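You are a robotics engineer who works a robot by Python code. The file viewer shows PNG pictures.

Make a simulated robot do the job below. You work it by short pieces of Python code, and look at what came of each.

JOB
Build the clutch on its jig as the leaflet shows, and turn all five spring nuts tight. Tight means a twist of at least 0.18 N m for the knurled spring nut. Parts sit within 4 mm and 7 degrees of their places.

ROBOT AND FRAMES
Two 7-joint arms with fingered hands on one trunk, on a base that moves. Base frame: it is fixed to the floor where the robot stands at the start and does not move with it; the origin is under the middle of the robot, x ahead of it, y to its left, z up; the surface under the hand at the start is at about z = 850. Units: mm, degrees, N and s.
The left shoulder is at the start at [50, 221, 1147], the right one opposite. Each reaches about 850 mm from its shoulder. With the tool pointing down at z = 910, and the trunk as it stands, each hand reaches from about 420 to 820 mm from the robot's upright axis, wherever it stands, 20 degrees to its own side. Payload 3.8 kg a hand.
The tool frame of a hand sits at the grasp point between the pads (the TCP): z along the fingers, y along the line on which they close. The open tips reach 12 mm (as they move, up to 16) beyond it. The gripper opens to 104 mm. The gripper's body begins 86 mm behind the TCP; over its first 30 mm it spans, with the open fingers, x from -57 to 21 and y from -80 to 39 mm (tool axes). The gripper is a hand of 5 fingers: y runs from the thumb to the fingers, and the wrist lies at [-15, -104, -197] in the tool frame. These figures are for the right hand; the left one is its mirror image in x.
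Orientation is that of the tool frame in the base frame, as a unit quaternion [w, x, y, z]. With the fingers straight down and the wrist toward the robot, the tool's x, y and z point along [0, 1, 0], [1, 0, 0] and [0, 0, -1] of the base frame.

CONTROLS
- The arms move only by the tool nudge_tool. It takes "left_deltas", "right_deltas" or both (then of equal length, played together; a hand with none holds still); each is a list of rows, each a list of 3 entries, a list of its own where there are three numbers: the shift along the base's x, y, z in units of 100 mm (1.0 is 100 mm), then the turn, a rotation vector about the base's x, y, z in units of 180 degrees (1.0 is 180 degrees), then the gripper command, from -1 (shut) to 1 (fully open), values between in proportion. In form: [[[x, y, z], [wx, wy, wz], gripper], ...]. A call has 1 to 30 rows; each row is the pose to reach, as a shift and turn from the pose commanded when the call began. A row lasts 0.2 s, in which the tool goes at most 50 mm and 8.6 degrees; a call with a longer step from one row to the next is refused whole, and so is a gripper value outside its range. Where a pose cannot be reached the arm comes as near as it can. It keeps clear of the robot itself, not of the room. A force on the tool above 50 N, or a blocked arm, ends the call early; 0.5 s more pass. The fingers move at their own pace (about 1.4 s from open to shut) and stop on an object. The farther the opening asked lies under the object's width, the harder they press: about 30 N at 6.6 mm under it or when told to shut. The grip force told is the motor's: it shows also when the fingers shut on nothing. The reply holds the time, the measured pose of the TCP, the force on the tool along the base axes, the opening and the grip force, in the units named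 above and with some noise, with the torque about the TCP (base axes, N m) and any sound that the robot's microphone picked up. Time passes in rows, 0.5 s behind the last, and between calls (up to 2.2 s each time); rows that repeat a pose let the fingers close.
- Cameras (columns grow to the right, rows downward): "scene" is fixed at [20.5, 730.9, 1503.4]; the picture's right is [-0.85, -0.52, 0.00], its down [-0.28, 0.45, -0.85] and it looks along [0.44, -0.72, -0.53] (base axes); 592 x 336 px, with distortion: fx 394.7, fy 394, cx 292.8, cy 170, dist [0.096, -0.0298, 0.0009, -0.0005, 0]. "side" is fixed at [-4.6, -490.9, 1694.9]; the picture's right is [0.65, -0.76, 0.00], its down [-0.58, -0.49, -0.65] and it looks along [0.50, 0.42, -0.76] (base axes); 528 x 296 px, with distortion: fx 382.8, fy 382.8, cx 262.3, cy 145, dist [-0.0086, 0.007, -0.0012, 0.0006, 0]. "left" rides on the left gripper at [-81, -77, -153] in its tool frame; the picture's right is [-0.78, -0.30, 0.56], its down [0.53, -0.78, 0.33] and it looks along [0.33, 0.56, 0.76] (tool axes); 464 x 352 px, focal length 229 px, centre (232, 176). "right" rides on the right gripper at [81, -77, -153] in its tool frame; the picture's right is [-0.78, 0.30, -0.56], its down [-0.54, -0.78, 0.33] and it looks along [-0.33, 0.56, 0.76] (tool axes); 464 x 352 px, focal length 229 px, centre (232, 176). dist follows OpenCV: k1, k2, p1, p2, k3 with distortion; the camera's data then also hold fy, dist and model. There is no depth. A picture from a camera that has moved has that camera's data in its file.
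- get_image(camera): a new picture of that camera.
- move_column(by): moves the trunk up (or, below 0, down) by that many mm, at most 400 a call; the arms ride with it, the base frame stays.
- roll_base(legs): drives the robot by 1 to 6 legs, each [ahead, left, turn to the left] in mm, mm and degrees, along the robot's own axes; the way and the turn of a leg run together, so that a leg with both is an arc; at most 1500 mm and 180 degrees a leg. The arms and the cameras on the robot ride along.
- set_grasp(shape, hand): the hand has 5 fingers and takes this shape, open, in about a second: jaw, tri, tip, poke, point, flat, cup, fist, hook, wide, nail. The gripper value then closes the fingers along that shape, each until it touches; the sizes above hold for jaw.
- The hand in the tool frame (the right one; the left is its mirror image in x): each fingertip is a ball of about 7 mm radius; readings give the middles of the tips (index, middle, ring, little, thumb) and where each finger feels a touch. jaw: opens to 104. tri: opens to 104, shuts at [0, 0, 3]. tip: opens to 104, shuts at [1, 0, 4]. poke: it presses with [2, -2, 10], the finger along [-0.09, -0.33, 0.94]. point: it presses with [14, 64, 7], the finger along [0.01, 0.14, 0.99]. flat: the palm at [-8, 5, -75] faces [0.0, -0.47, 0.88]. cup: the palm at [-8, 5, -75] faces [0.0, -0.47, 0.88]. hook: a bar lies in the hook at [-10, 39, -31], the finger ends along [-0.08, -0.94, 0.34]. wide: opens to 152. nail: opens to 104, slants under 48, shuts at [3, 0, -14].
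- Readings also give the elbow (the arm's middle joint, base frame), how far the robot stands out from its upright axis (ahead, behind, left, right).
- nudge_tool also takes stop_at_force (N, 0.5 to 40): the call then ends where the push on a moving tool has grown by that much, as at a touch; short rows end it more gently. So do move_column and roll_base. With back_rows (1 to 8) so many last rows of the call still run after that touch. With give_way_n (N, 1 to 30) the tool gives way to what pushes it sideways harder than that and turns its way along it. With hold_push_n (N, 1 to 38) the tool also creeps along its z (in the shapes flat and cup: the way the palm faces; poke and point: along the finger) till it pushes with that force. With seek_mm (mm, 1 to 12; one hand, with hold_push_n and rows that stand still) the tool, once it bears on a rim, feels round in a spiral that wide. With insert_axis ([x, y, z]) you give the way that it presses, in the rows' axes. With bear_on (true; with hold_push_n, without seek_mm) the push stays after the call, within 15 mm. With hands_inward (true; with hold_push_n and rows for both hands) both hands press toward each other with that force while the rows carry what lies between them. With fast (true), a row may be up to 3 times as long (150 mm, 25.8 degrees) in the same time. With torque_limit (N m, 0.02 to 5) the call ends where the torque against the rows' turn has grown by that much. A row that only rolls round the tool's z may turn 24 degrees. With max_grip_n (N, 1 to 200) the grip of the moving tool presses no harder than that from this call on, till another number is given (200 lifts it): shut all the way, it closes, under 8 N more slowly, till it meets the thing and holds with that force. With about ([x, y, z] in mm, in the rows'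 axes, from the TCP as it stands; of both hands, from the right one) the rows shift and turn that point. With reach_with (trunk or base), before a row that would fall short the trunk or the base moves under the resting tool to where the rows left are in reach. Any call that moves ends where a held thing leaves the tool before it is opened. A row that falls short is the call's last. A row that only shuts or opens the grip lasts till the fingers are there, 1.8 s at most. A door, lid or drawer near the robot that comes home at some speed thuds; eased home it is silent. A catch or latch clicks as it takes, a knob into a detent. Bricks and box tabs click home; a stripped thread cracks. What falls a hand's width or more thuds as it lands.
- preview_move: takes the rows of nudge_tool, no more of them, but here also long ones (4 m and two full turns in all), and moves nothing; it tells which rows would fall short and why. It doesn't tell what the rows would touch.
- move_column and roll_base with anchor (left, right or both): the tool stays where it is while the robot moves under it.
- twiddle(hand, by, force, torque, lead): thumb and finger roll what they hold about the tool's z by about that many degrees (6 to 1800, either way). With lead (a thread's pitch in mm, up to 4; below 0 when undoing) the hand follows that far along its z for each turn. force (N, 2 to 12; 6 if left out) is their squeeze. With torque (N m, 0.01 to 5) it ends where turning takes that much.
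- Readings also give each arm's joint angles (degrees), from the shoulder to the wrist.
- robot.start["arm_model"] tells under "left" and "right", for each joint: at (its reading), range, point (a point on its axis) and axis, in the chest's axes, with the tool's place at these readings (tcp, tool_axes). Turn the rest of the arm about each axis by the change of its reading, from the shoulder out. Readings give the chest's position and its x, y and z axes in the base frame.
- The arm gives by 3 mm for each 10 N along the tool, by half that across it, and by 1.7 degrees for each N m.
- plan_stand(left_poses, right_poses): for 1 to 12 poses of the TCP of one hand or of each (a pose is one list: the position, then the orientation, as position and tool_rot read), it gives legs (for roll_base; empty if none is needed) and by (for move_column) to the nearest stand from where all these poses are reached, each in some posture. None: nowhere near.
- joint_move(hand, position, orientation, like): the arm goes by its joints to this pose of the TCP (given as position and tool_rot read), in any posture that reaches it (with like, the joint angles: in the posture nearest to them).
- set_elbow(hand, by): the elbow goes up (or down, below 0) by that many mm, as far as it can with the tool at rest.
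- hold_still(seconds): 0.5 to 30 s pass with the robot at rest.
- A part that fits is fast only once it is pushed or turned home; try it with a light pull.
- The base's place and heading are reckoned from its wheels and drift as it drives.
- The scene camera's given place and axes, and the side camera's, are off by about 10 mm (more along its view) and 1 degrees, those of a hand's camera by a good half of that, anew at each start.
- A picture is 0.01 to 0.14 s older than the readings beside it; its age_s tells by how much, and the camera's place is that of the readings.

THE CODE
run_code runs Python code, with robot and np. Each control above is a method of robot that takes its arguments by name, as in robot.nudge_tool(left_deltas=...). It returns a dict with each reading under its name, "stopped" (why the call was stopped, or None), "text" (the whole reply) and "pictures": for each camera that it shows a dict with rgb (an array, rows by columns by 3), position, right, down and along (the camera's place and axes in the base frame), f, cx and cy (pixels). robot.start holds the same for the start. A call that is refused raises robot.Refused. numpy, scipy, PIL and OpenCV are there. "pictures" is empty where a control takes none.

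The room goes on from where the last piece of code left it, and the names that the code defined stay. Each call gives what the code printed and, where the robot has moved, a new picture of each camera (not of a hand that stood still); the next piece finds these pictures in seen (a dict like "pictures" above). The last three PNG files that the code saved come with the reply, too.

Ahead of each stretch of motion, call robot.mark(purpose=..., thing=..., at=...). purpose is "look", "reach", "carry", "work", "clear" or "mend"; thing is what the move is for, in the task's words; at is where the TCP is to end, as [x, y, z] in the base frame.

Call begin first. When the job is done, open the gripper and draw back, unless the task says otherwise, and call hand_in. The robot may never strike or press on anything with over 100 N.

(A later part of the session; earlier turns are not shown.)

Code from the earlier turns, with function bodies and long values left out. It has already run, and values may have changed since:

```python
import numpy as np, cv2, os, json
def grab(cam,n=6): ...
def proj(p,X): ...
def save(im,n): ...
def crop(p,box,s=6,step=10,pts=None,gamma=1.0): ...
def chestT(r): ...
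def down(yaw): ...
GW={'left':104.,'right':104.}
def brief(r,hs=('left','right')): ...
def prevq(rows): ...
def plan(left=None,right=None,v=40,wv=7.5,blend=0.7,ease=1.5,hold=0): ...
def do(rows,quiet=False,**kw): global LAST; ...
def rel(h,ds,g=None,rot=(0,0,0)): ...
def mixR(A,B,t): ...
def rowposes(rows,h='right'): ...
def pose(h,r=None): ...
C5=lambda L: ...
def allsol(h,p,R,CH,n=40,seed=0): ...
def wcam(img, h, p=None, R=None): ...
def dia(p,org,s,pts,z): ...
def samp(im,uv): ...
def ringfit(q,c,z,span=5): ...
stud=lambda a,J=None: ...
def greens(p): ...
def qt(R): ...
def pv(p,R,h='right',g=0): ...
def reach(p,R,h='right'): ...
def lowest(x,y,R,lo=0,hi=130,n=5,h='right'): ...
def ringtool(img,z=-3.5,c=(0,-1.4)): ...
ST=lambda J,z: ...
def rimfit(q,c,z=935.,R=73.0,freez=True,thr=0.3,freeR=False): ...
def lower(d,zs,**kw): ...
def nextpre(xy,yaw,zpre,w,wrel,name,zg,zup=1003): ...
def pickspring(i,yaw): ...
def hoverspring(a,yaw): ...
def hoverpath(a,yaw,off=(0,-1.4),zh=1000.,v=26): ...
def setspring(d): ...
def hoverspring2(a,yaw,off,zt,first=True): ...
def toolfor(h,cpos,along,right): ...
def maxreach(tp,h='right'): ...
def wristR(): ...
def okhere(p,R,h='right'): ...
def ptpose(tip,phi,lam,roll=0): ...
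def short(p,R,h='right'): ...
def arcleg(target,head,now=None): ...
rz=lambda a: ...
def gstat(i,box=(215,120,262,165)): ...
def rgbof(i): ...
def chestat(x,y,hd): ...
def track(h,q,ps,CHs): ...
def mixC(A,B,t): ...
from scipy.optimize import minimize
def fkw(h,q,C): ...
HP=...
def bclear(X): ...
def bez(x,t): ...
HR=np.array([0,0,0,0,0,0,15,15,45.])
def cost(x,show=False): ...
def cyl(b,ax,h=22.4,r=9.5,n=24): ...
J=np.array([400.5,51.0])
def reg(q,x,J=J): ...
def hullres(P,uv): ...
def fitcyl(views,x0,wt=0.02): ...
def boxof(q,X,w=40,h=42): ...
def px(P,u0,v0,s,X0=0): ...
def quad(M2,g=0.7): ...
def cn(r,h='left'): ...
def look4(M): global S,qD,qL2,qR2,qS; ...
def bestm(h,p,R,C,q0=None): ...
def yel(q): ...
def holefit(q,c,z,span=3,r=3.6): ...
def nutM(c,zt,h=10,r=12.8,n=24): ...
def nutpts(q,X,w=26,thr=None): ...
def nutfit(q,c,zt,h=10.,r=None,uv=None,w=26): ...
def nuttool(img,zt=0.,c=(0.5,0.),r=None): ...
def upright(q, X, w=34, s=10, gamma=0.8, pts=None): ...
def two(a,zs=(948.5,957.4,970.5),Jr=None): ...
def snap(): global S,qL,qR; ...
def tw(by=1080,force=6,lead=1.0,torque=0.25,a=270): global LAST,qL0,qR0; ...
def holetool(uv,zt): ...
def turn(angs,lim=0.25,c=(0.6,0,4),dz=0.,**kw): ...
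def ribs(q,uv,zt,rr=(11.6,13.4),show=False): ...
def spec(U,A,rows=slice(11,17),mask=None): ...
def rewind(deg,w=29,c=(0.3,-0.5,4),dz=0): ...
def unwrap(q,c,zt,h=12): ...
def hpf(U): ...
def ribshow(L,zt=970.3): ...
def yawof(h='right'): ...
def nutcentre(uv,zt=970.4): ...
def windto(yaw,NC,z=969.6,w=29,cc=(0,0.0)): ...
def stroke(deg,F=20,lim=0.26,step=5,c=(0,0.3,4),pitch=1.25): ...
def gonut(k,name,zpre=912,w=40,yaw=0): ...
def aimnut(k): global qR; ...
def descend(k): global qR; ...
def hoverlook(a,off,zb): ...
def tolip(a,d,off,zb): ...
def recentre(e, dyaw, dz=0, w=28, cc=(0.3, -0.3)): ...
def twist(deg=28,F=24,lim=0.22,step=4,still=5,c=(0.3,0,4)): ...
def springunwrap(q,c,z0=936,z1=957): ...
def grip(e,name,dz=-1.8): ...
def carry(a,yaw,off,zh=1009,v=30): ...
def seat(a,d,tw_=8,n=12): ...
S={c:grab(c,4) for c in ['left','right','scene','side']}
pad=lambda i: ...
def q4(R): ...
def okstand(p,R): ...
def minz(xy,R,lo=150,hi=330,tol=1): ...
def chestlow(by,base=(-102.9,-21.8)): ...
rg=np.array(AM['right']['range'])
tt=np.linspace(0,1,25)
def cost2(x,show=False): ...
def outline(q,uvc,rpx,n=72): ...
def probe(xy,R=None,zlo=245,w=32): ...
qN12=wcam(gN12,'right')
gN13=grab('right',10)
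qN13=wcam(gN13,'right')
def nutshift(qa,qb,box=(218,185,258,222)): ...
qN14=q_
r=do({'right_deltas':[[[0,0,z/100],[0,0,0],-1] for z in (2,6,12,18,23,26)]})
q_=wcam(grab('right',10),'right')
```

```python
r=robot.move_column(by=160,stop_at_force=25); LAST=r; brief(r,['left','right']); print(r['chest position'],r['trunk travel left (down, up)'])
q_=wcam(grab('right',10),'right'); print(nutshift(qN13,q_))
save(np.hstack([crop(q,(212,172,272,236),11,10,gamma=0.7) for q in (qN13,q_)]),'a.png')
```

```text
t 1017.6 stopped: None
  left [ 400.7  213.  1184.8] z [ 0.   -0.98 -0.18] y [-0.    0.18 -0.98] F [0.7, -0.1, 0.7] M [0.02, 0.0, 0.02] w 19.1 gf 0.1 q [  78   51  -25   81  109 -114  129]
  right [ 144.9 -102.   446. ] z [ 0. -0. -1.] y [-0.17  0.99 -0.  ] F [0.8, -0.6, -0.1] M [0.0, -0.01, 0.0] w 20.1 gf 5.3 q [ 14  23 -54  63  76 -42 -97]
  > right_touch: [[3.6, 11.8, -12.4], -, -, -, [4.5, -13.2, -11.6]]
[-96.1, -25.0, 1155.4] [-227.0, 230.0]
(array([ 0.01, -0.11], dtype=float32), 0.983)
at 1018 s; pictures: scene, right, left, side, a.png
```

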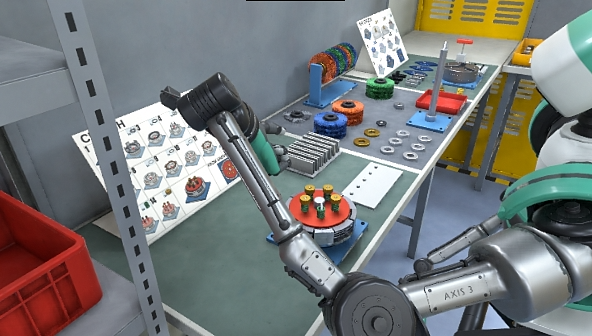

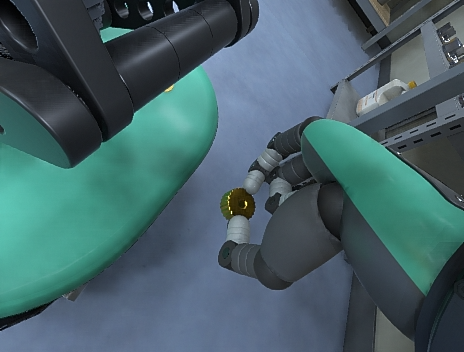

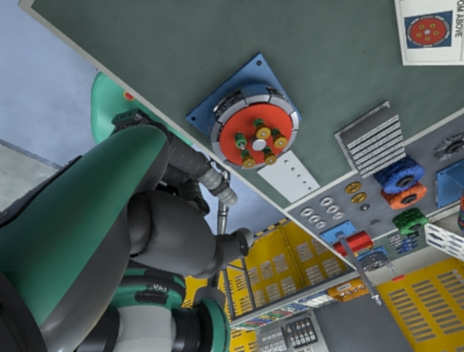

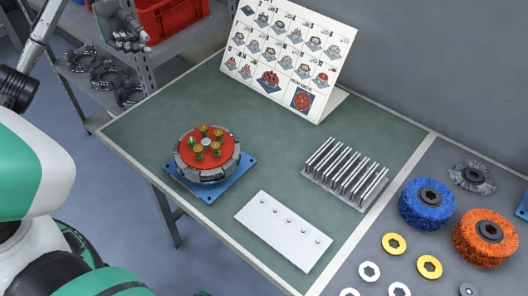

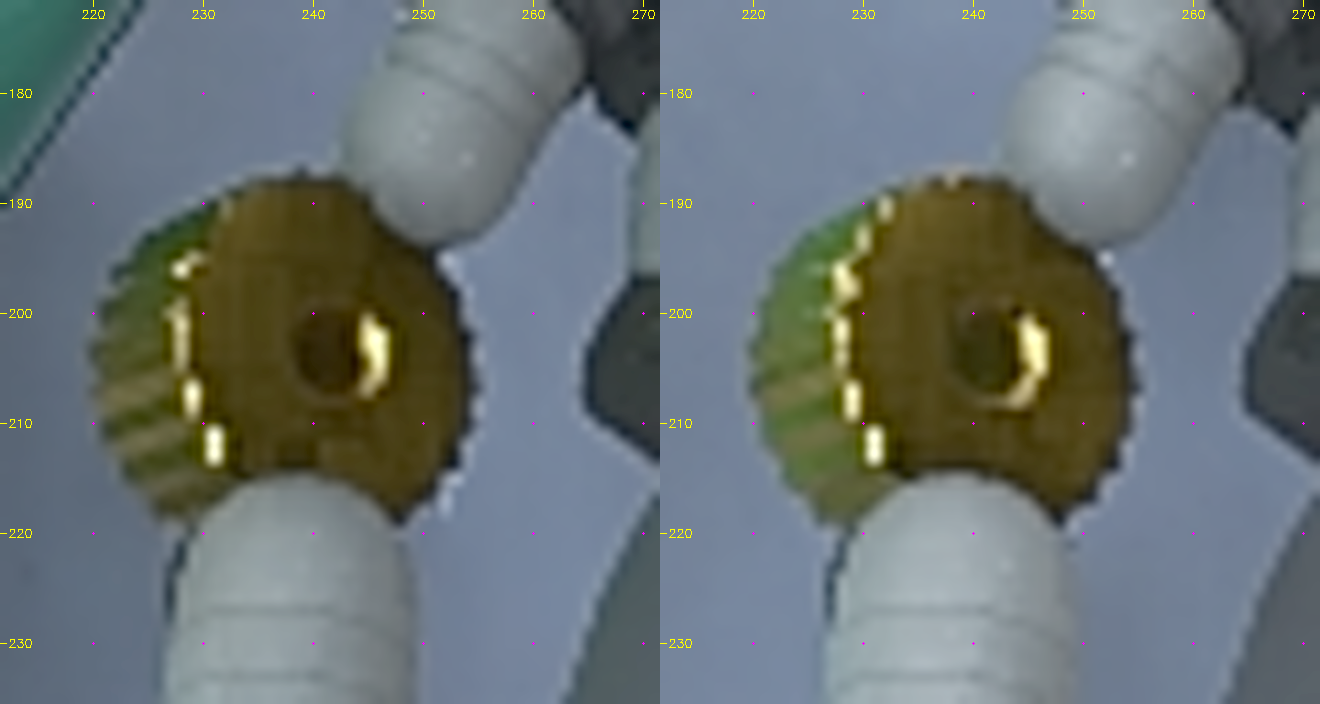

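```python
CH=chestT(LAST); q0=np.array(LAST['right_joint angles'])
pe=np.array([300,-235,1012.]); Re=down(72)
sol=[o for o in allsol('right',pe,Re,CH,n=40) if o[1][5]<-10 and -100<o[1][2]<0]
for o in sol[:5]: print(round(o[0]),np.round(o[1]),np.round(o[2][3]))
qe=min(sol,key=lambda o:abs(o[1][2]+60))[1]
def cost3(x,show=False):
    Q=bez(x,tt); c=20*np.sum(np.diff(Q,axis=0)**2)/1e4; P=[]
    for t,qq in zip(tt,Q):
        p,R,pts=fkw('right',qq,CH); X=HP@R.T+p; d=(bclear(X)-HR).min(); P.append(p)
        c+=(max(0,50-d)/6)**2+np.sum((np.maximum(0,14-np.minimum(qq-rg[:,0],rg[:,1]-qq))/4)**2)+3*(1+R[2,2])
        rr=np.hypot(X[:,0]+100,X[:,1]+22); c+=(np.max(np.maximum(0,np.where(X[:,2]>760,310,225)-rr))/10)**2
        if show: print(np.round(p),np.round(R[:,2],2),np.round(qq),round(d),'el',np.round(pts[3]),'cam',np.round(X[6]))
    return c+20*np.sum(np.diff(P,axis=0)**2)/3e5
x0=np.r_[q0+(qe-q0)/3,q0+2*(qe-q0)/3]
sB=minimize(cost3,x0,method='BFGS',options=dict(maxiter=60)); print(sB.fun); cost3(sB.x,True)
```

```text
23 [ 45.  66. -19. 121. 101. -84. -28.] [  40. -510. 1065.]
23 [ 66.  77. -44. 121. 110. -73. -31.] [  26. -526. 1121.]
18 [ 39.  52.  -7. 121.  92. -97. -26.] [  59. -475. 1009.]
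11 [  38.   44.   -3.  121.   88. -104.  -26.] [  70. -450.  983.]
7.4425585166428005
[ 146. -101.  448.] [ 0. -0. -1.] [ 14.  23. -54.  63.  76. -42. -97.] 62 el [ -11. -340.  876.] cam [  79. -191.  600.]
[ 157. -143.  469.] [ 0.05 -0.   -1.  ] [ 13.  32. -55.  72.  79. -40. -96.] 64 el [ -19. -383.  893.] cam [  80. -230.  618.]
[ 163. -178.  496.] [ 0.08 -0.01 -1.  ] [ 12.  41. -55.  80.  82. -38. -95.] 65 el [ -24. -420.  916.] cam [  80. -263.  643.]
[ 167. -207.  526.] [ 0.09 -0.   -1.  ] [ 12.  49. -55.  88.  86. -37. -93.] 65 el [ -28. -452.  943.] cam [  80. -291.  673.]
[ 169. -231.  559.] [ 0.09 -0.   -1.  ] [ 12.  57. -55.  95.  90. -37. -92.] 63 el [ -29. -478.  972.] cam [  81. -314.  705.]
[ 169. -249.  593.] [ 0.08 -0.   -1.  ] [ 13.  64. -55. 101.  93. -38. -90.] 62 el [ -30. -498. 1002.] cam [  83. -332.  740.]
[ 169. -263.  627.] [ 0.06 -0.   -1.  ] [ 13.  70. -54. 106.  97. -39. -89.] 60 el [ -30. -513. 1031.] cam [  85. -345.  775.]
[ 168. -274.  660.] [ 0.04 -0.01 -1.  ] [ 15.  76. -54. 111. 101. -40. -87.] 57 el [ -31. -524. 1060.] cam [  87. -355.  811.]
[ 167. -282.  692.] [ 0.01 -0.01 -1.  ] [ 16.  81. -53. 115. 104. -42. -85.] 53 el [ -32. -532. 1087.] cam [  90. -362.  845.]
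[ 166. -287.  723.] [-0.02 -0.02 -1.  ] [ 18.  86. -52. 119. 108. -44. -83.] 49 el [ -34. -536. 1111.] cam [  92. -367.  879.]
[ 164. -291.  752.] [-0.05 -0.02 -1.  ] [ 20.  90. -51. 122. 111. -47. -81.] 52 el [ -36. -538. 1133.] cam [  95. -369.  910.]
[ 163. -294.  780.] [-0.08 -0.03 -1.  ] [ 23.  94. -50. 125. 114. -50. -79.] 54 el [ -40. -539. 1151.] cam [  98. -370.  941.]
[ 163. -295.  806.] [-0.1  -0.04 -0.99] [ 25.  96. -49. 127. 117. -52. -77.] 52 el [ -44. -539. 1166.] cam [ 101. -370.  969.]
[ 163. -296.  830.] [-0.12 -0.05 -0.99] [ 28.  99. -48. 128. 119. -55. -75.] 51 el [ -48. -538. 1177.] cam [ 104. -369.  995.]
[ 165. -297.  853.] [-0.14 -0.05 -0.99] [ 31. 100. -46. 130. 121. -58. -72.] 57 el [ -52. -538. 1185.] cam [ 108. -367. 1020.]
[ 168. -297.  875.] [-0.15 -0.06 -0.99] [ 34. 101. -46. 130. 122. -61. -69.] 54 el [ -56. -537. 1190.] cam [ 112. -364. 1043.]
[ 172. -296.  894.] [-0.16 -0.07 -0.98] [ 38. 101. -45. 131. 123. -64. -66.] 50 el [ -59. -537. 1191.] cam [ 116. -361. 1063.]
[ 179. -295.  913.] [-0.16 -0.07 -0.98] [ 41. 100. -44. 130. 124. -67. -63.] 50 el [ -60. -537. 1189.] cam [ 121. -358. 1082.]
[ 188. -293.  930.] [-0.16 -0.07 -0.98] [ 44.  99. -43. 130. 124. -69. -59.] 55 el [ -58. -538. 1185.] cam [ 128. -353. 1099.]
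[ 199. -290.  945.] [-0.14 -0.07 -0.99] [ 48.  97. -43. 129. 123. -71. -55.] 64 el [ -54. -538. 1177.] cam [ 135. -348. 1114.]
[ 213. -286.  960.] [-0.13 -0.07 -0.99] [ 52.  95. -43. 128. 122. -73. -51.] 76 el [ -46. -539. 1168.] cam [ 144. -341. 1128.]
[ 230. -279.  974.] [-0.1  -0.06 -0.99] [ 55.  91. -43. 127. 120. -74. -46.] 68 el [ -35. -539. 1157.] cam [ 154. -332. 1139.]
[ 250. -269.  986.] [-0.08 -0.05 -1.  ] [ 59.  87. -43. 125. 117. -74. -41.] 57 el [ -19. -537. 1145.] cam [ 167. -320. 1149.]
[ 274. -255.  999.] [-0.04 -0.03 -1.  ] [ 62.  82. -44. 123. 114. -74. -36.] 58 el [   1. -533. 1133.] cam [ 182. -304. 1157.]
[ 300. -235. 1012.] [-0.  0. -1.] [ 66.  77. -44. 121. 110. -73. -31.] 72 el [  26. -526. 1121.] cam [ 199. -283. 1165.]
at 1018 s; pictures: none, as the robot has not moved
```

```python
Q=bez(sB.x,tt); WU=[fkw('right',q,CH)[:2] for q in Q]
pr,Rr=pose('right')
rows=plan(right=[([150,-122,560],down(98),0)],v=23,ease=2); prevq(rows)
r=do(rows); q_=wcam(grab('right',10),'right'); print(nutshift(qN13,q_),r['right_fingertips'][0],r['right_fingertips'][4])
pl,Rl=pose('left')
rows=plan(right=[([160,-190,615],WU[5][1],0)]+[(p,R,0) for p,R in WU[7::2]]+[(WU[-1][0]+[45,45,3],down(64),0)],v=25,wv=5,blend=1.0,ease=2)
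prevq(rows); print(min((bclear(HP@R.T+p)-HR).min() for p,R in rowposes(rows)))
save(np.hstack([crop(q,(212,172,272,236),11,10,gamma=0.7) for q in (qN13,q_)]),'a.png')
```

```text
[8] ['every row is in reach']
t 1019.7 stopped: None
  right [ 149.6 -122.   559.9] z [-0.  0. -1.] y [-0.15  0.99  0.  ] F [0.8, -0.6, -0.4] M [0.01, 0.02, -0.02] w 19.9 gf 5.4 q [ 10  41 -52  96  68 -49 -75]
  > right_touch: [[3.2, 12.6, -9.8], -, -, -, [3.9, -13.5, -9.1]]
  > right joints allow a turn about the tool's z of: [60.0, -190.0]
(array([-1.12, -0.12], dtype=float32), 0.949) [3.1, 17.2, -13.6] [3.2, -18.4, -14.8]
[30] ['every row is in reach']
46.588343200026166
at 1020 s; pictures: scene, right, side, a.png
```

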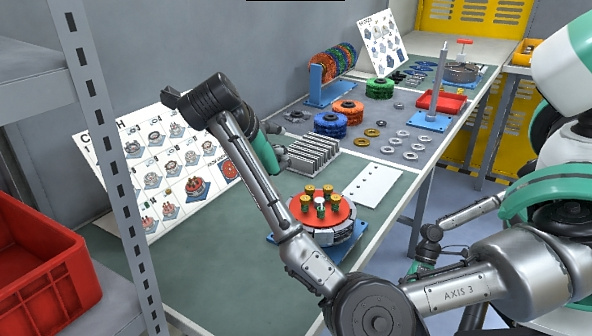

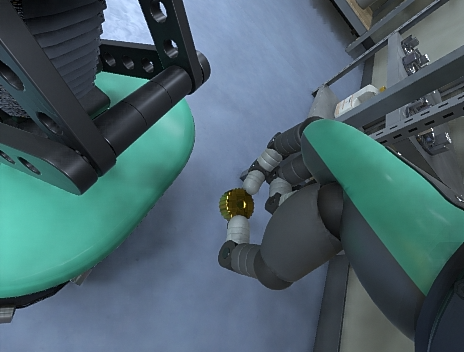

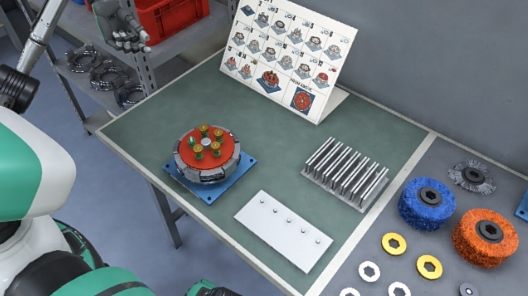

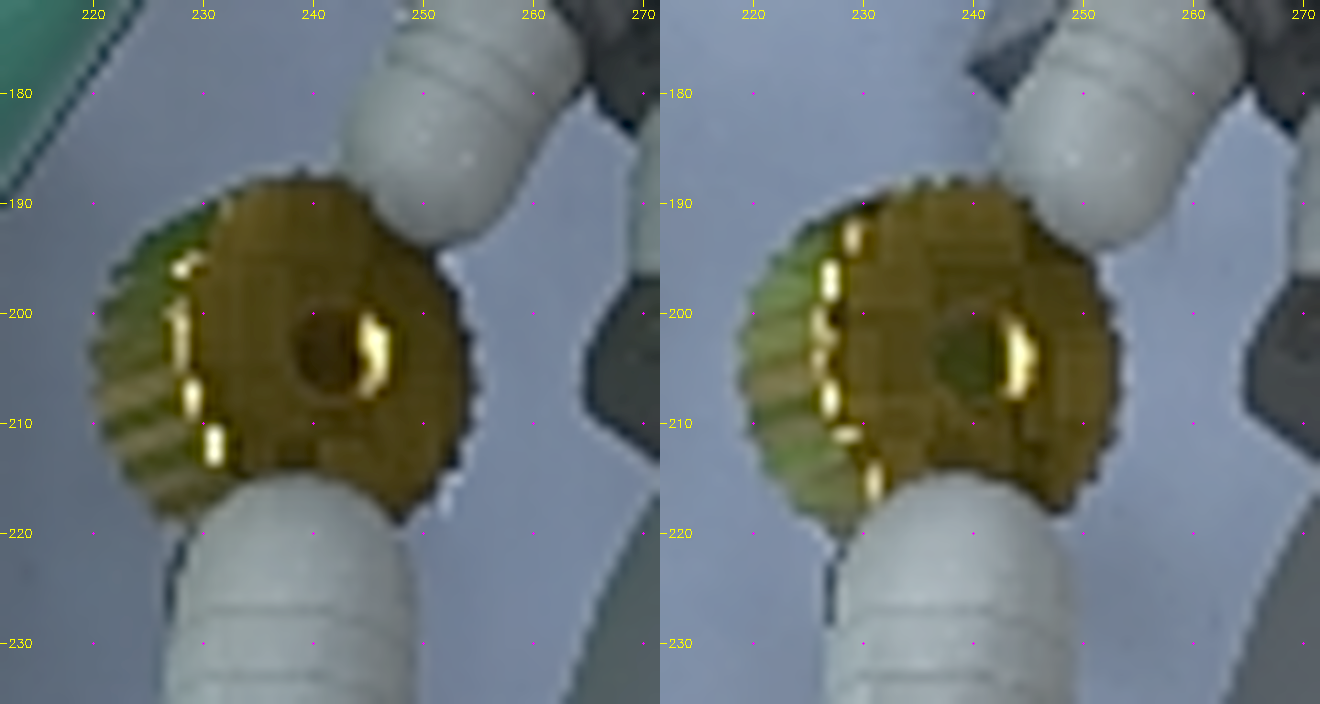

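```python
qN15=q_
r=robot.move_column(by=100,stop_at_force=25); LAST=r; brief(r,['left','right']); print(r['chest position'],r['chest axes'][0],r['trunk travel left (down, up)'])
q_=wcam(grab('right',10),'right'); print(nutshift(qN15,q_))
save(np.hstack([crop(q,(212,172,272,236),11,10,gamma=0.7) for q in (qN15,q_)]),'a.png')
```

```text
t 1026.6 stopped: None
  left [ 400.   212.8 1283.5] z [ 0.   -0.98 -0.17] y [ 0.    0.17 -0.98] F [0.5, -0.2, -0.5] M [0.02, -0.03, -0.02] w 19.1 gf 0.1 q [  75   46  -26   74  104 -115  125]
  right [ 150.6 -121.3  661.3] z [-0.  0. -1.] y [-0.15  0.99  0.  ] F [0.4, 0.7, -1.6] M [-0.01, -0.03, 0.03] w 19.9 gf 4.4 q [  9  38 -52  91  71 -50 -77]
  > right_touch: [[2.4, 11.8, -9.8], -, -, -, [4.1, -13.5, -8.9]]
[-122.0, -25.1, 1255.5] [0.9989, -0.0053, -0.0463] [-327.0, 130.0]
(array([ 0.02, -0.02], dtype=float32), 0.984)
at 1027 s; pictures: scene, right, left, side, a.png
```

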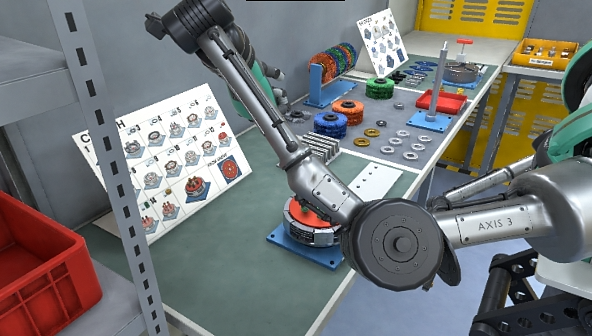

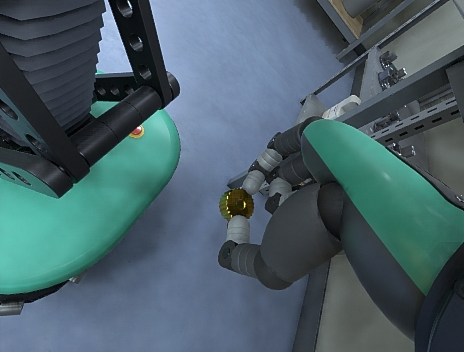

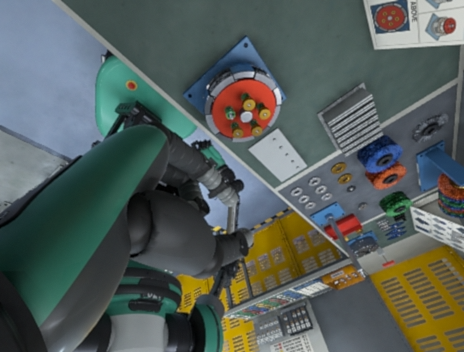

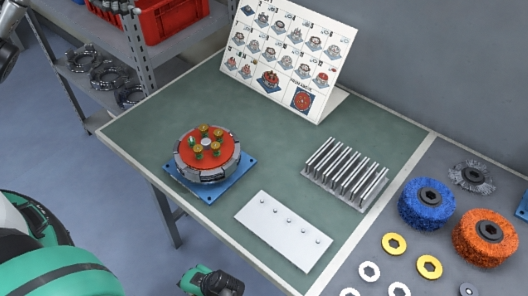

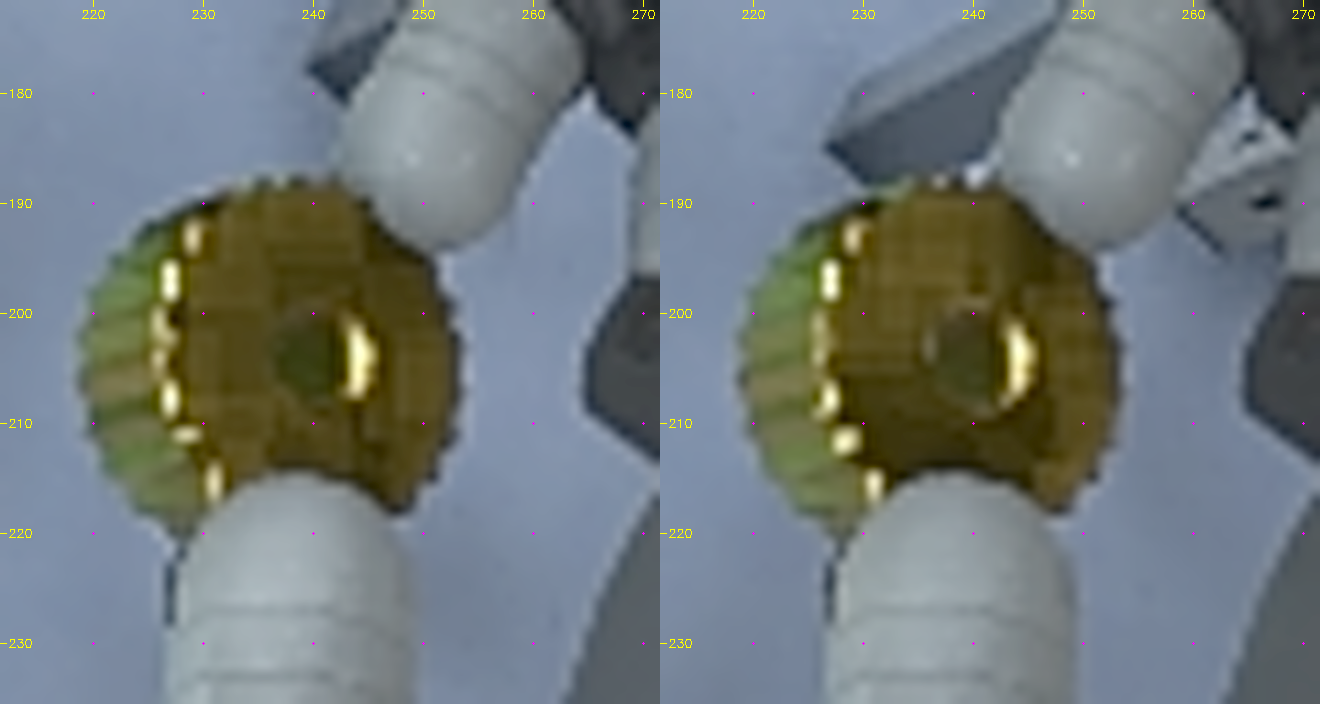

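```python
pr,Rr=pose('right')
rows=plan(right=[([152,-124,815],down(94),0)],v=6,ease=3); prevq(rows)
r=do(rows); q_=wcam(grab('right',10),'right'); print(nutshift(qN15,q_),r['right_fingertips'][0],r['right_fingertips'][4],r['right_elbow'])
save(np.hstack([crop(q,(212,172,272,236),11,10,gamma=0.7) for q in (qN15,q_)]),'a.png')
```

```text
[29] ['every row is in reach']
t 1032.6 stopped: None
  right [ 152.7 -124.8  815.7] z [-0. -0. -1.] y [-0.07  1.   -0.  ] F [0.3, -0.7, -0.8] M [0.03, 0.01, 0.0] w 19.4 gf 4.9 q [  9  53 -44 122  69 -59 -52]
  > right_touch: [[2.3, 11.8, -10.2], -, -, -, [4.4, -13.6, -10.0]]
  > right joints allow a turn about the tool's z of: [110.0, -210.0]
(array([0.22, 0.6 ], dtype=float32), 0.968) [3.1, 17.2, -13.6] [2.8, -18.8, -15.1] [-46.0, -469.4, 1062.9]
at 1033 s; pictures: scene, right, side, a.png
```

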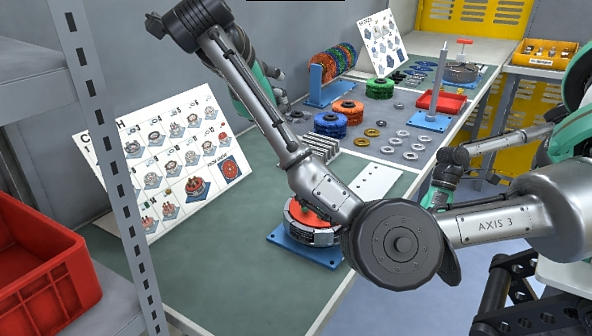

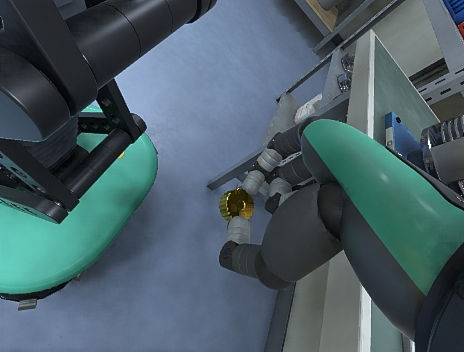

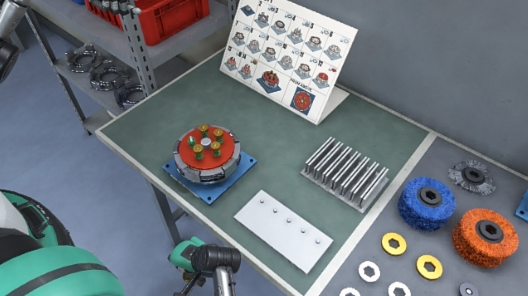

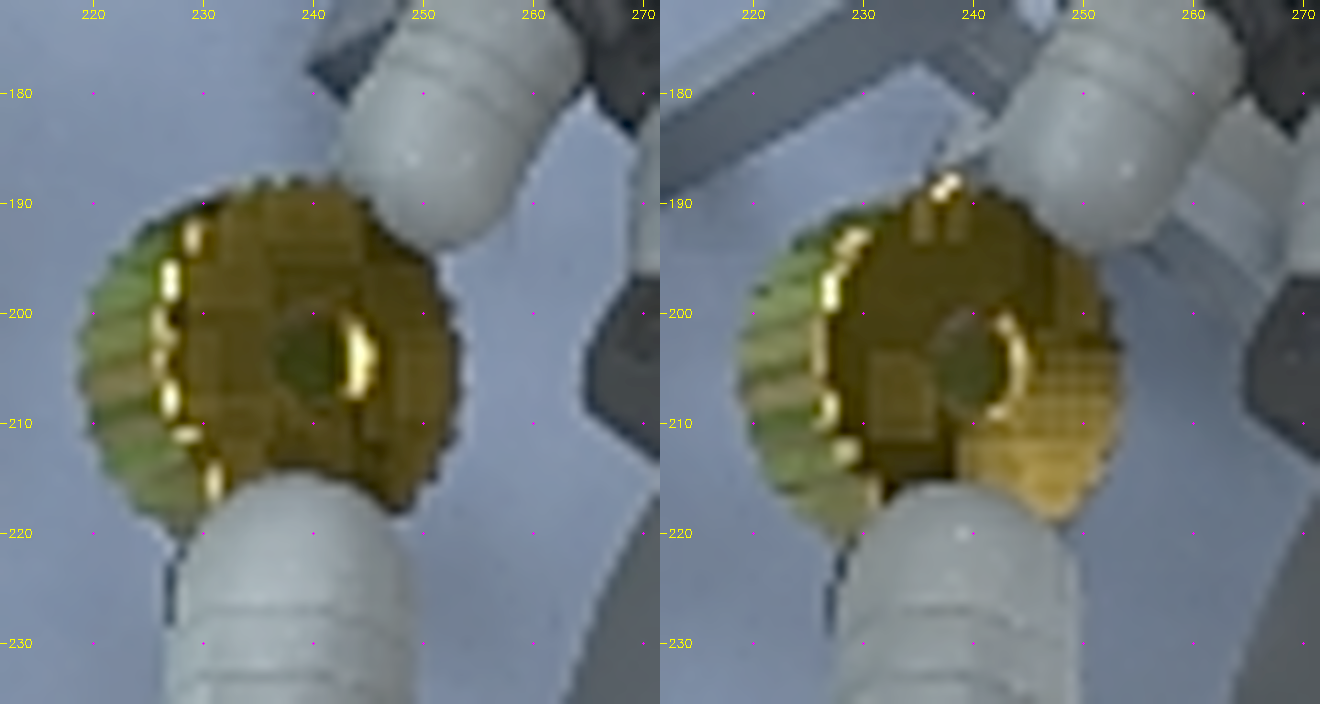

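```python
qN16=q_
rows=plan(right=[([156,-125,862],down(92),0),([172,-128,882],down(90),0)],v=6,ease=3,blend=2); prevq(rows)
r=do(rows); q_=wcam(grab('right',10),'right'); print(nutshift(qN16,q_),r['right_fingertips'][0],r['right_fingertips'][4],r['right_elbow'])
rows=plan(right=[([345,-152,880],down(80),0)],v=6.5,ease=3); prevq(rows)
save(np.hstack([crop(q,(212,172,272,236),11,10,gamma=0.7) for q in (qN16,q_)]),'a.png')
```

```text
[16] ['every row is in reach']
t 1036.2 stopped: None
  right [ 171.7 -127.7  881.5] z [ 0.  0. -1.] y [0. 1. 0.] F [-0.9, 0.3, -0.4] M [0.01, -0.01, 0.0] w 19.4 gf 5.3 q [ 13  56 -39 129  72 -64 -43]
  > right_touch: [[2.9, 11.7, -10.0], -, -, -, [3.6, -13.5, -8.7]]
  > right joints allow a turn about the tool's z of: [60.0, -190.0]
(array([-0.03, -0.01], dtype=float32), 0.975) [3.1, 17.2, -13.6] [2.8, -18.8, -15.1] [-31.8, -479.7, 1081.0]
[30] ['every row is in reach']
at 1036 s; pictures: scene, right, side, a.png
```

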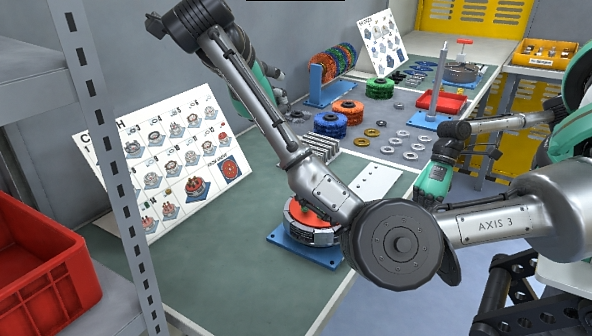

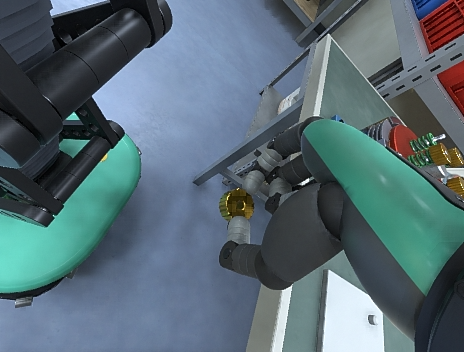

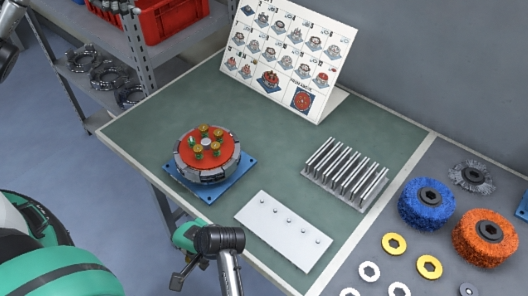

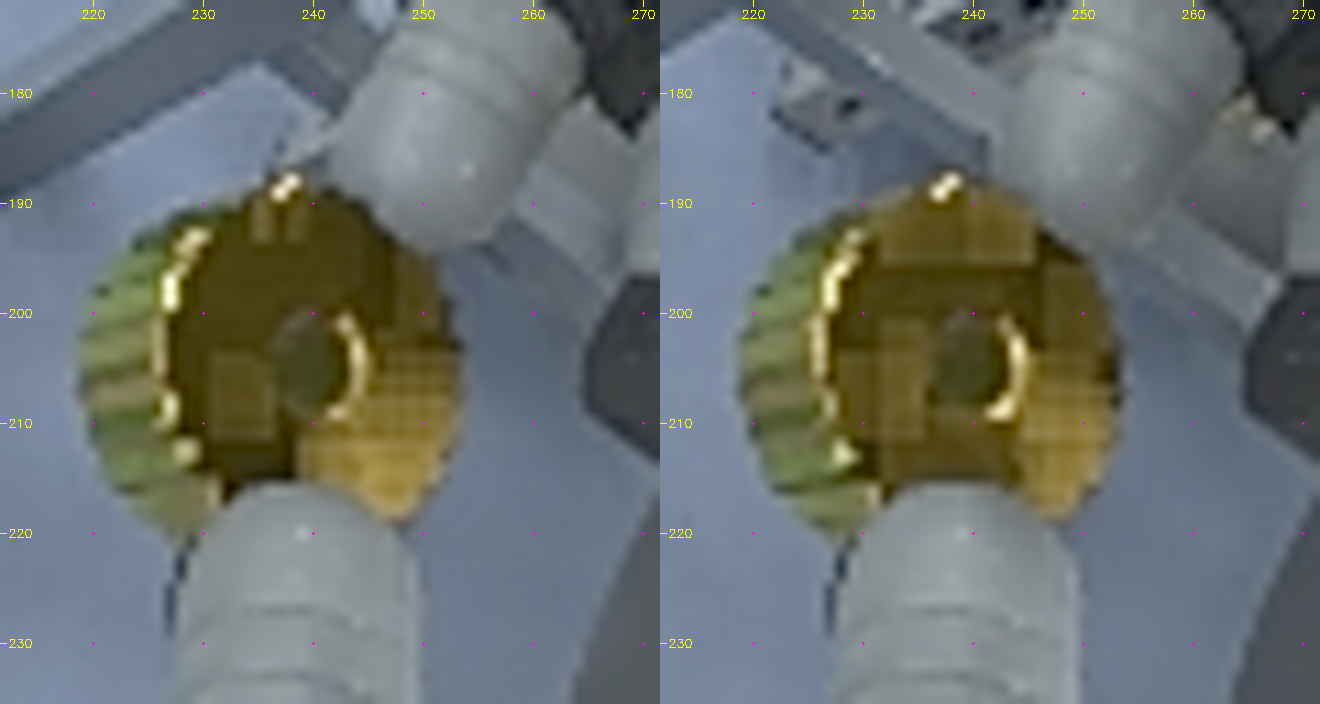

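```python
robot.mark(purpose='mend',thing='spring nut',at=[368.,-160.,859.])
r=do(rows); q_=wcam(grab('right',10),'right'); print(nutshift(qN16,q_),r['right_fingertips'][0],r['right_fingertips'][4],r['right_elbow'])
save(np.hstack([crop(q,(212,172,272,236),11,10,gamma=0.7) for q in (qN16,q_)]),'a.png')
```

```text
t 1042.4 stopped: None
  right [ 343.4 -152.   879.6] z [-0.01  0.   -1.  ] y [ 0.18  0.98 -0.  ] F [0.8, 0.0, -1.2] M [0.03, 0.03, 0.0] w 19.7 gf 4.5 q [ 33  40 -39  96  76 -71 -50]
  > right_touch: [[4.4, 12.2, -9.9], -, -, -, [4.8, -13.1, -8.5]]
  > right joints allow a turn about the tool's z of: [160.0, -140.0]
(array([-0.62, -0.82], dtype=float32), 0.95) [3.1, 17.2, -13.6] [3.6, -18.8, -14.6] [54.4, -419.4, 1058.0]
at 1042 s; pictures: scene, right, side, a.png
```

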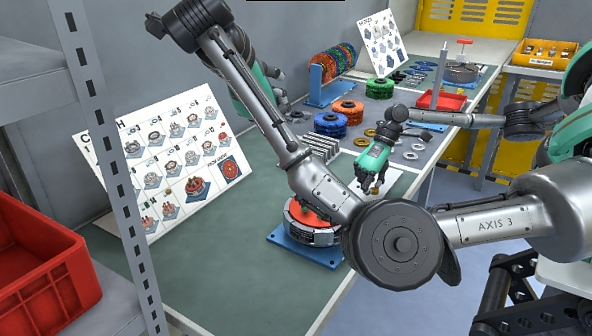

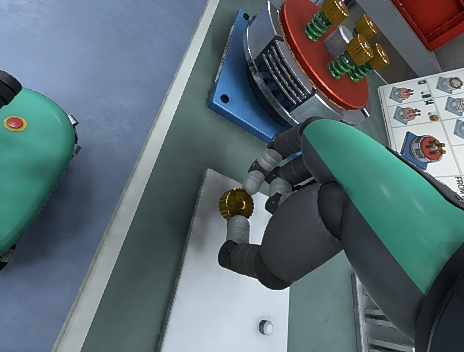

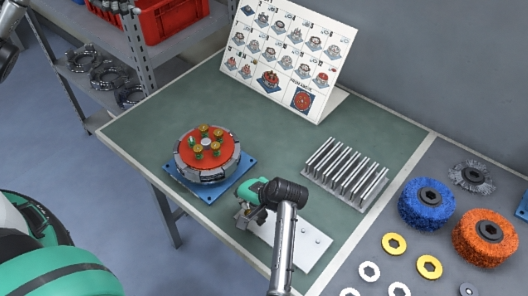

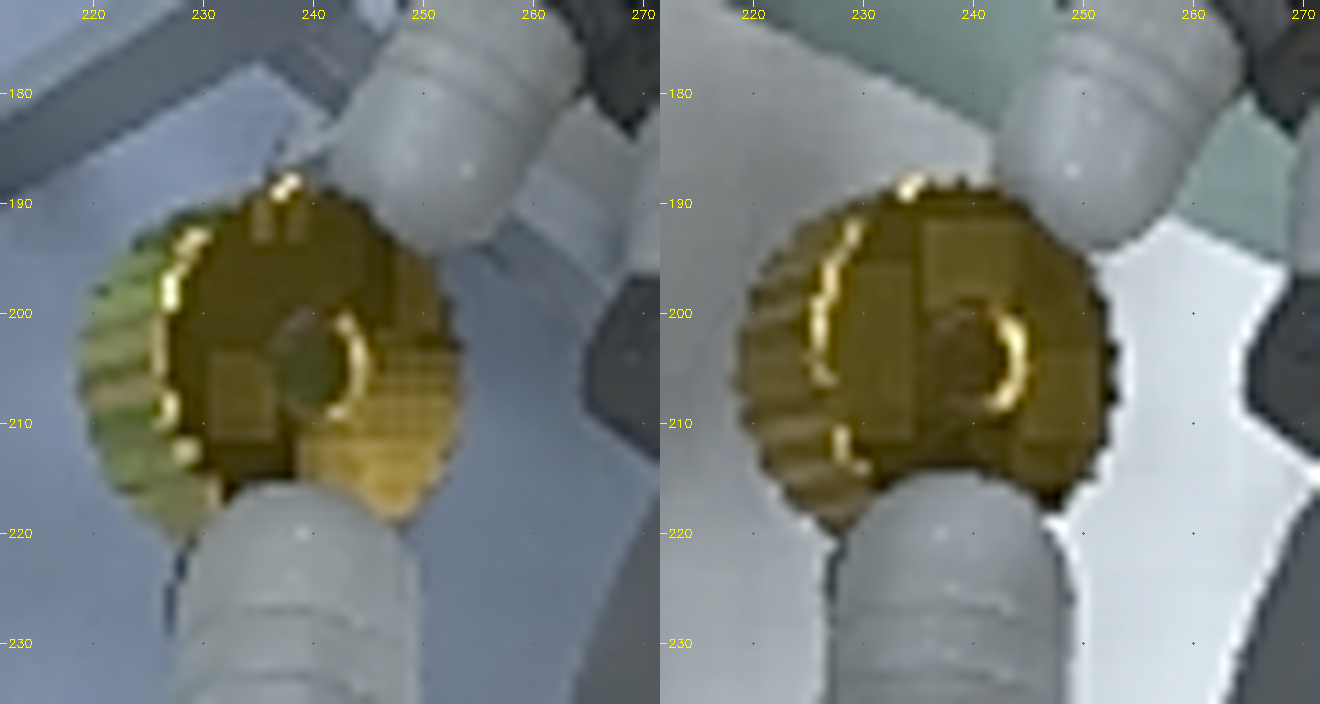

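```python
rows=plan(right=[([364,-160,872],down(78),0,7),([367,-162,864],down(78),0,4),([367,-162,856],down(78),0,2.5)],ease=1.5,blend=0.8)
r=do(rows,stop_at_force=1.8); print(r['right_fingertips'][0],r['right_fingertips'][4])
q_=wcam(grab('right',10),'right'); print(nutshift(qN16,q_))
save(crop(q_,(212,172,272,236),11,10,gamma=0.7),'a.png')
CH=chestT(LAST)
for a,yaws in ((126,(36,56,16)),(270,(15,-15)),(54,(-20,-45)),(198,(118,92)),(342,(85,58))):
    for y in yaws:
        b=bestm('right',[*stud(a,J),970],down(y),CH); print(a,y,None if b is None else (round(b[0]),np.round(b[1]).astype(int).tolist(),np.round(b[2]).astype(int).tolist()))
```

```text
t 1045.2 stopped: stopped in row 11 (right hand): the force on the tool changed by as much as was asked; the commanded pose now lies on the row's line, as far along as the tool got
  right [ 368.3 -162.4  857.9] z [-0. -0. -1.] y [ 0.2   0.98 -0.  ] F [0.4, 0.0, -0.3] M [-0.03, 0.0, 0.0] w 19.9 gf 5.4 q [ 34  37 -40  88  76 -70 -54]
  > right_touch: [[3.4, 12.0, -10.3], -, -, -, [5.1, -13.2, -9.0]]
  > right joints allow a turn about the tool's z of: [170.0, -130.0]
  > stopped in row 11 (right hand): the force on the tool changed by as much as was asked; the commanded pose now lies on the row's line, as far along as the tool got
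[3.1, 17.2, -13.6] [3.0, -17.9, -14.0]
(array([-0.14, -0.95], dtype=float32), 0.934)
126 36 (39, [85, 16, -95, 93, 54, -57, 51], [201, -302, 1212])
126 56 (41, [81, 18, -91, 89, 68, -50, 19], [197, -312, 1197])
126 16 (35, [77, 12, -87, 93, 40, -75, 69], [197, -280, 1174])
270 15 (46, [86, 23, -97, 98, 48, -66, 71], [194, -334, 1220])
270 -15 (32, [102, 9, -114, 92, 60, -74, 107], [207, -268, 1288])
54 -20 (20, [80, -3, -90, 71, 41, -90, 95], [200, -203, 1191])
54 -45 (9, [81, -14, -90, 53, 45, -100, 111], [187, -146, 1198])
198 118 (36, [82, 13, -88, 65, 116, -72, -74], [203, -285, 1201])
198 92 (45, [83, 22, -91, 82, 105, -54, -41], [193, -331, 1204])
342 85 (37, [82, 14, -88, 62, 107, -57, -46], [202, -289, 1202])
342 58 (43, [80, 20, -86, 78, 78, -50, 0], [194, -318, 1191])
at 1045 s; pictures: scene, right, side, a.png
```

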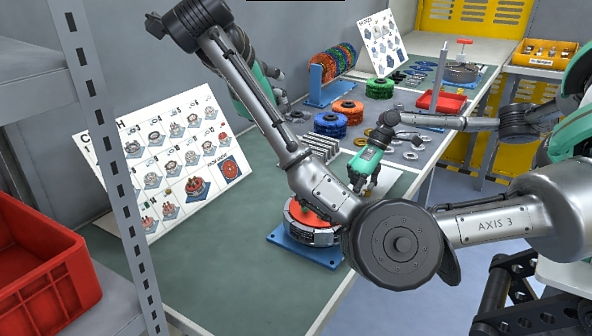

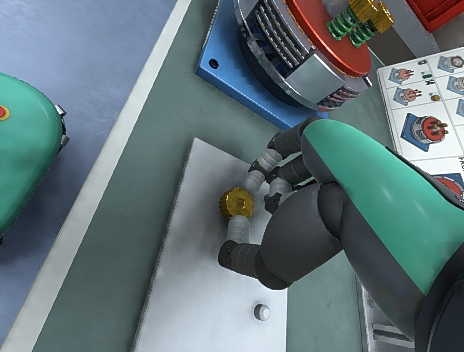

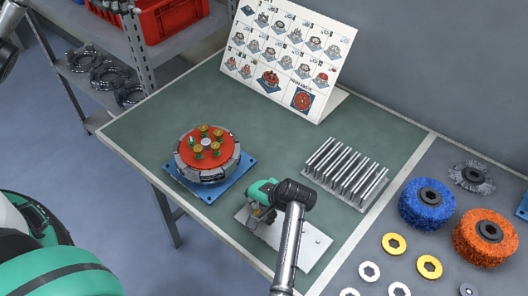

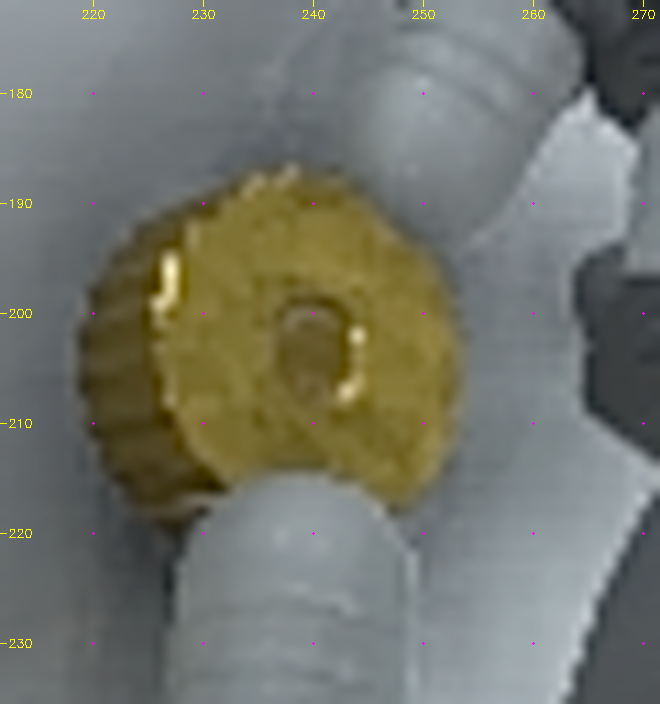

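```python
r=do(rel('right',[(0,0,0),(0,0,0),(0,0,4),(0,0,16),(0,0,28),(0,0,34)],g=32),max_grip_n=200)
LAST=robot.set_grasp(shape='tip',hand='right'); GW['right']=104
gN17=grab('right',10); qN17=wcam(gN17,'right'); pr,Rr=pose('right'); print(pr)
c0=np.array([364.5,-161.5]); hc,s_=holefit(qN17,c0,870.3); x,n,N,sel=nutfit(qN17,c0,870.3,h=12,w=24); print(hc,s_,np.round(x,2),n,N)
save(crop(qN17,boxof(qN17,[*c0,866],26,26),13,10,pts=proj(qN17,nutM(x[:2],870.3,12,r=x[2]))),'a.png')
```

```text
t 1047.7 stopped: None
  right [ 368.6 -160.8  892.9] z [ 0.  0. -1.] y [0.21 0.98 0.  ] F [-0.2, 0.3, 0.8] M [0.0, 0.02, -0.02] w 31.1 gf 0.0 q [ 36  38 -38  92  77 -73 -50]
  > right joints allow a turn about the tool's z of: [160.0, -140.0]
[ 368.6 -160.6  892.7]
[ 363.36 -160.12] 0.23 [ 364.1  -159.59   11.85] 129 130
at 1050 s; pictures: scene, right, side, a.png
```

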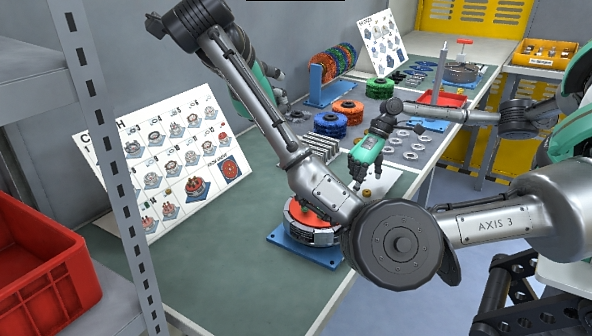

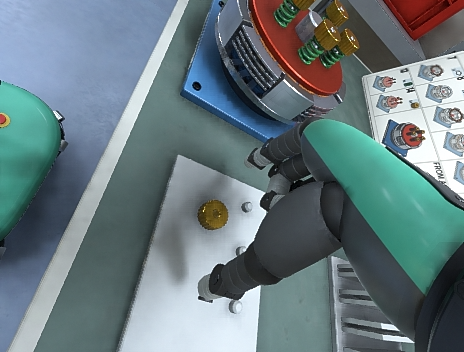

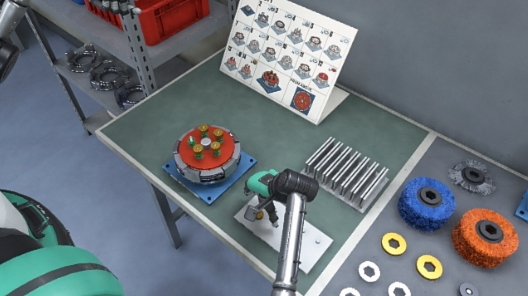

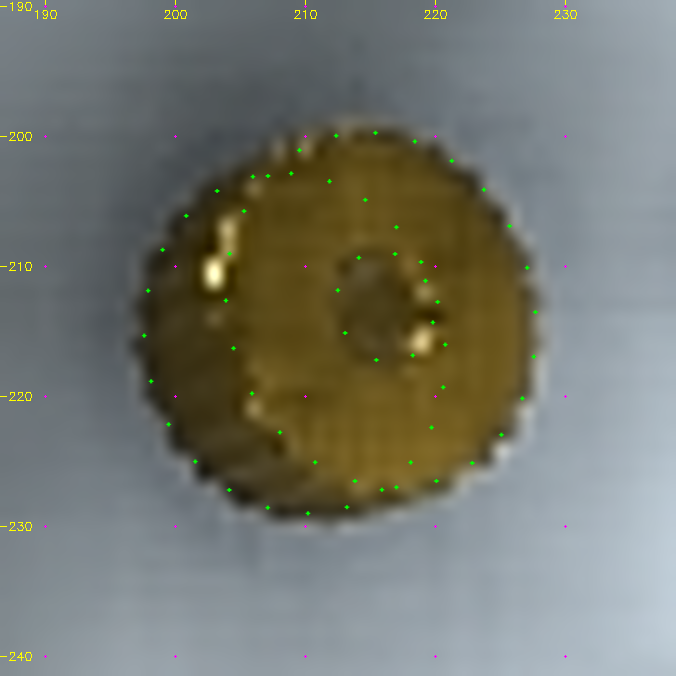

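```python
c=x[:2]; Rs=down(66); tgt=np.array([*(c-Rs[:2,:2]@[0.9,0.4]),873.5])
robot.mark(purpose='reach',thing='spring nut',at=[float(tgt[0]),float(tgt[1]),870.])
r=do(plan(right=[([*tgt[:2],889],mixR(Rr,Rs,0.6),55,2.5),(tgt+[0,0,7],Rs,36,4),(tgt,Rs,34,4)],ease=1.5,hold=0))
S['right']=grab('right',10); qR=wcam(S['right'],'right'); pr,Rr=pose('right'); x,n,N,sel=nutfit(qR,c,870.3,h=12); e=Rr.T@(np.r_[x[:2],865]-pr); print(np.round(x,2),n,N,'in tool',np.round(e,2),r['right_fingertips'][0],r['right_fingertips'][4])
save(crop(qR,(205,180,265,240),12,10,pts=proj(qR,nutM(x[:2],870.3,12,r=x[2]))),'a.png')
```

```text
t 1051.7 stopped: None
  right [ 365.  -162.4  873.4] z [ 0. -0. -1.] y [ 0.4   0.92 -0.  ] F [-0.7, 0.5, 0.1] M [0.0, 0.02, 0.03] w 31.3 gf 0.1 q [ 31  40 -38  96  69 -66 -38]
  > right joints allow a turn about the tool's z of: [150.0, -150.0]
[ 364.44 -161.05   12.11] 128 142 in tool [1.08 1.04 8.39] [-0.1, 21.3, 4.5] [0.3, -22.8, 2.3]
at 1052 s; pictures: scene, right, side, a.png
```

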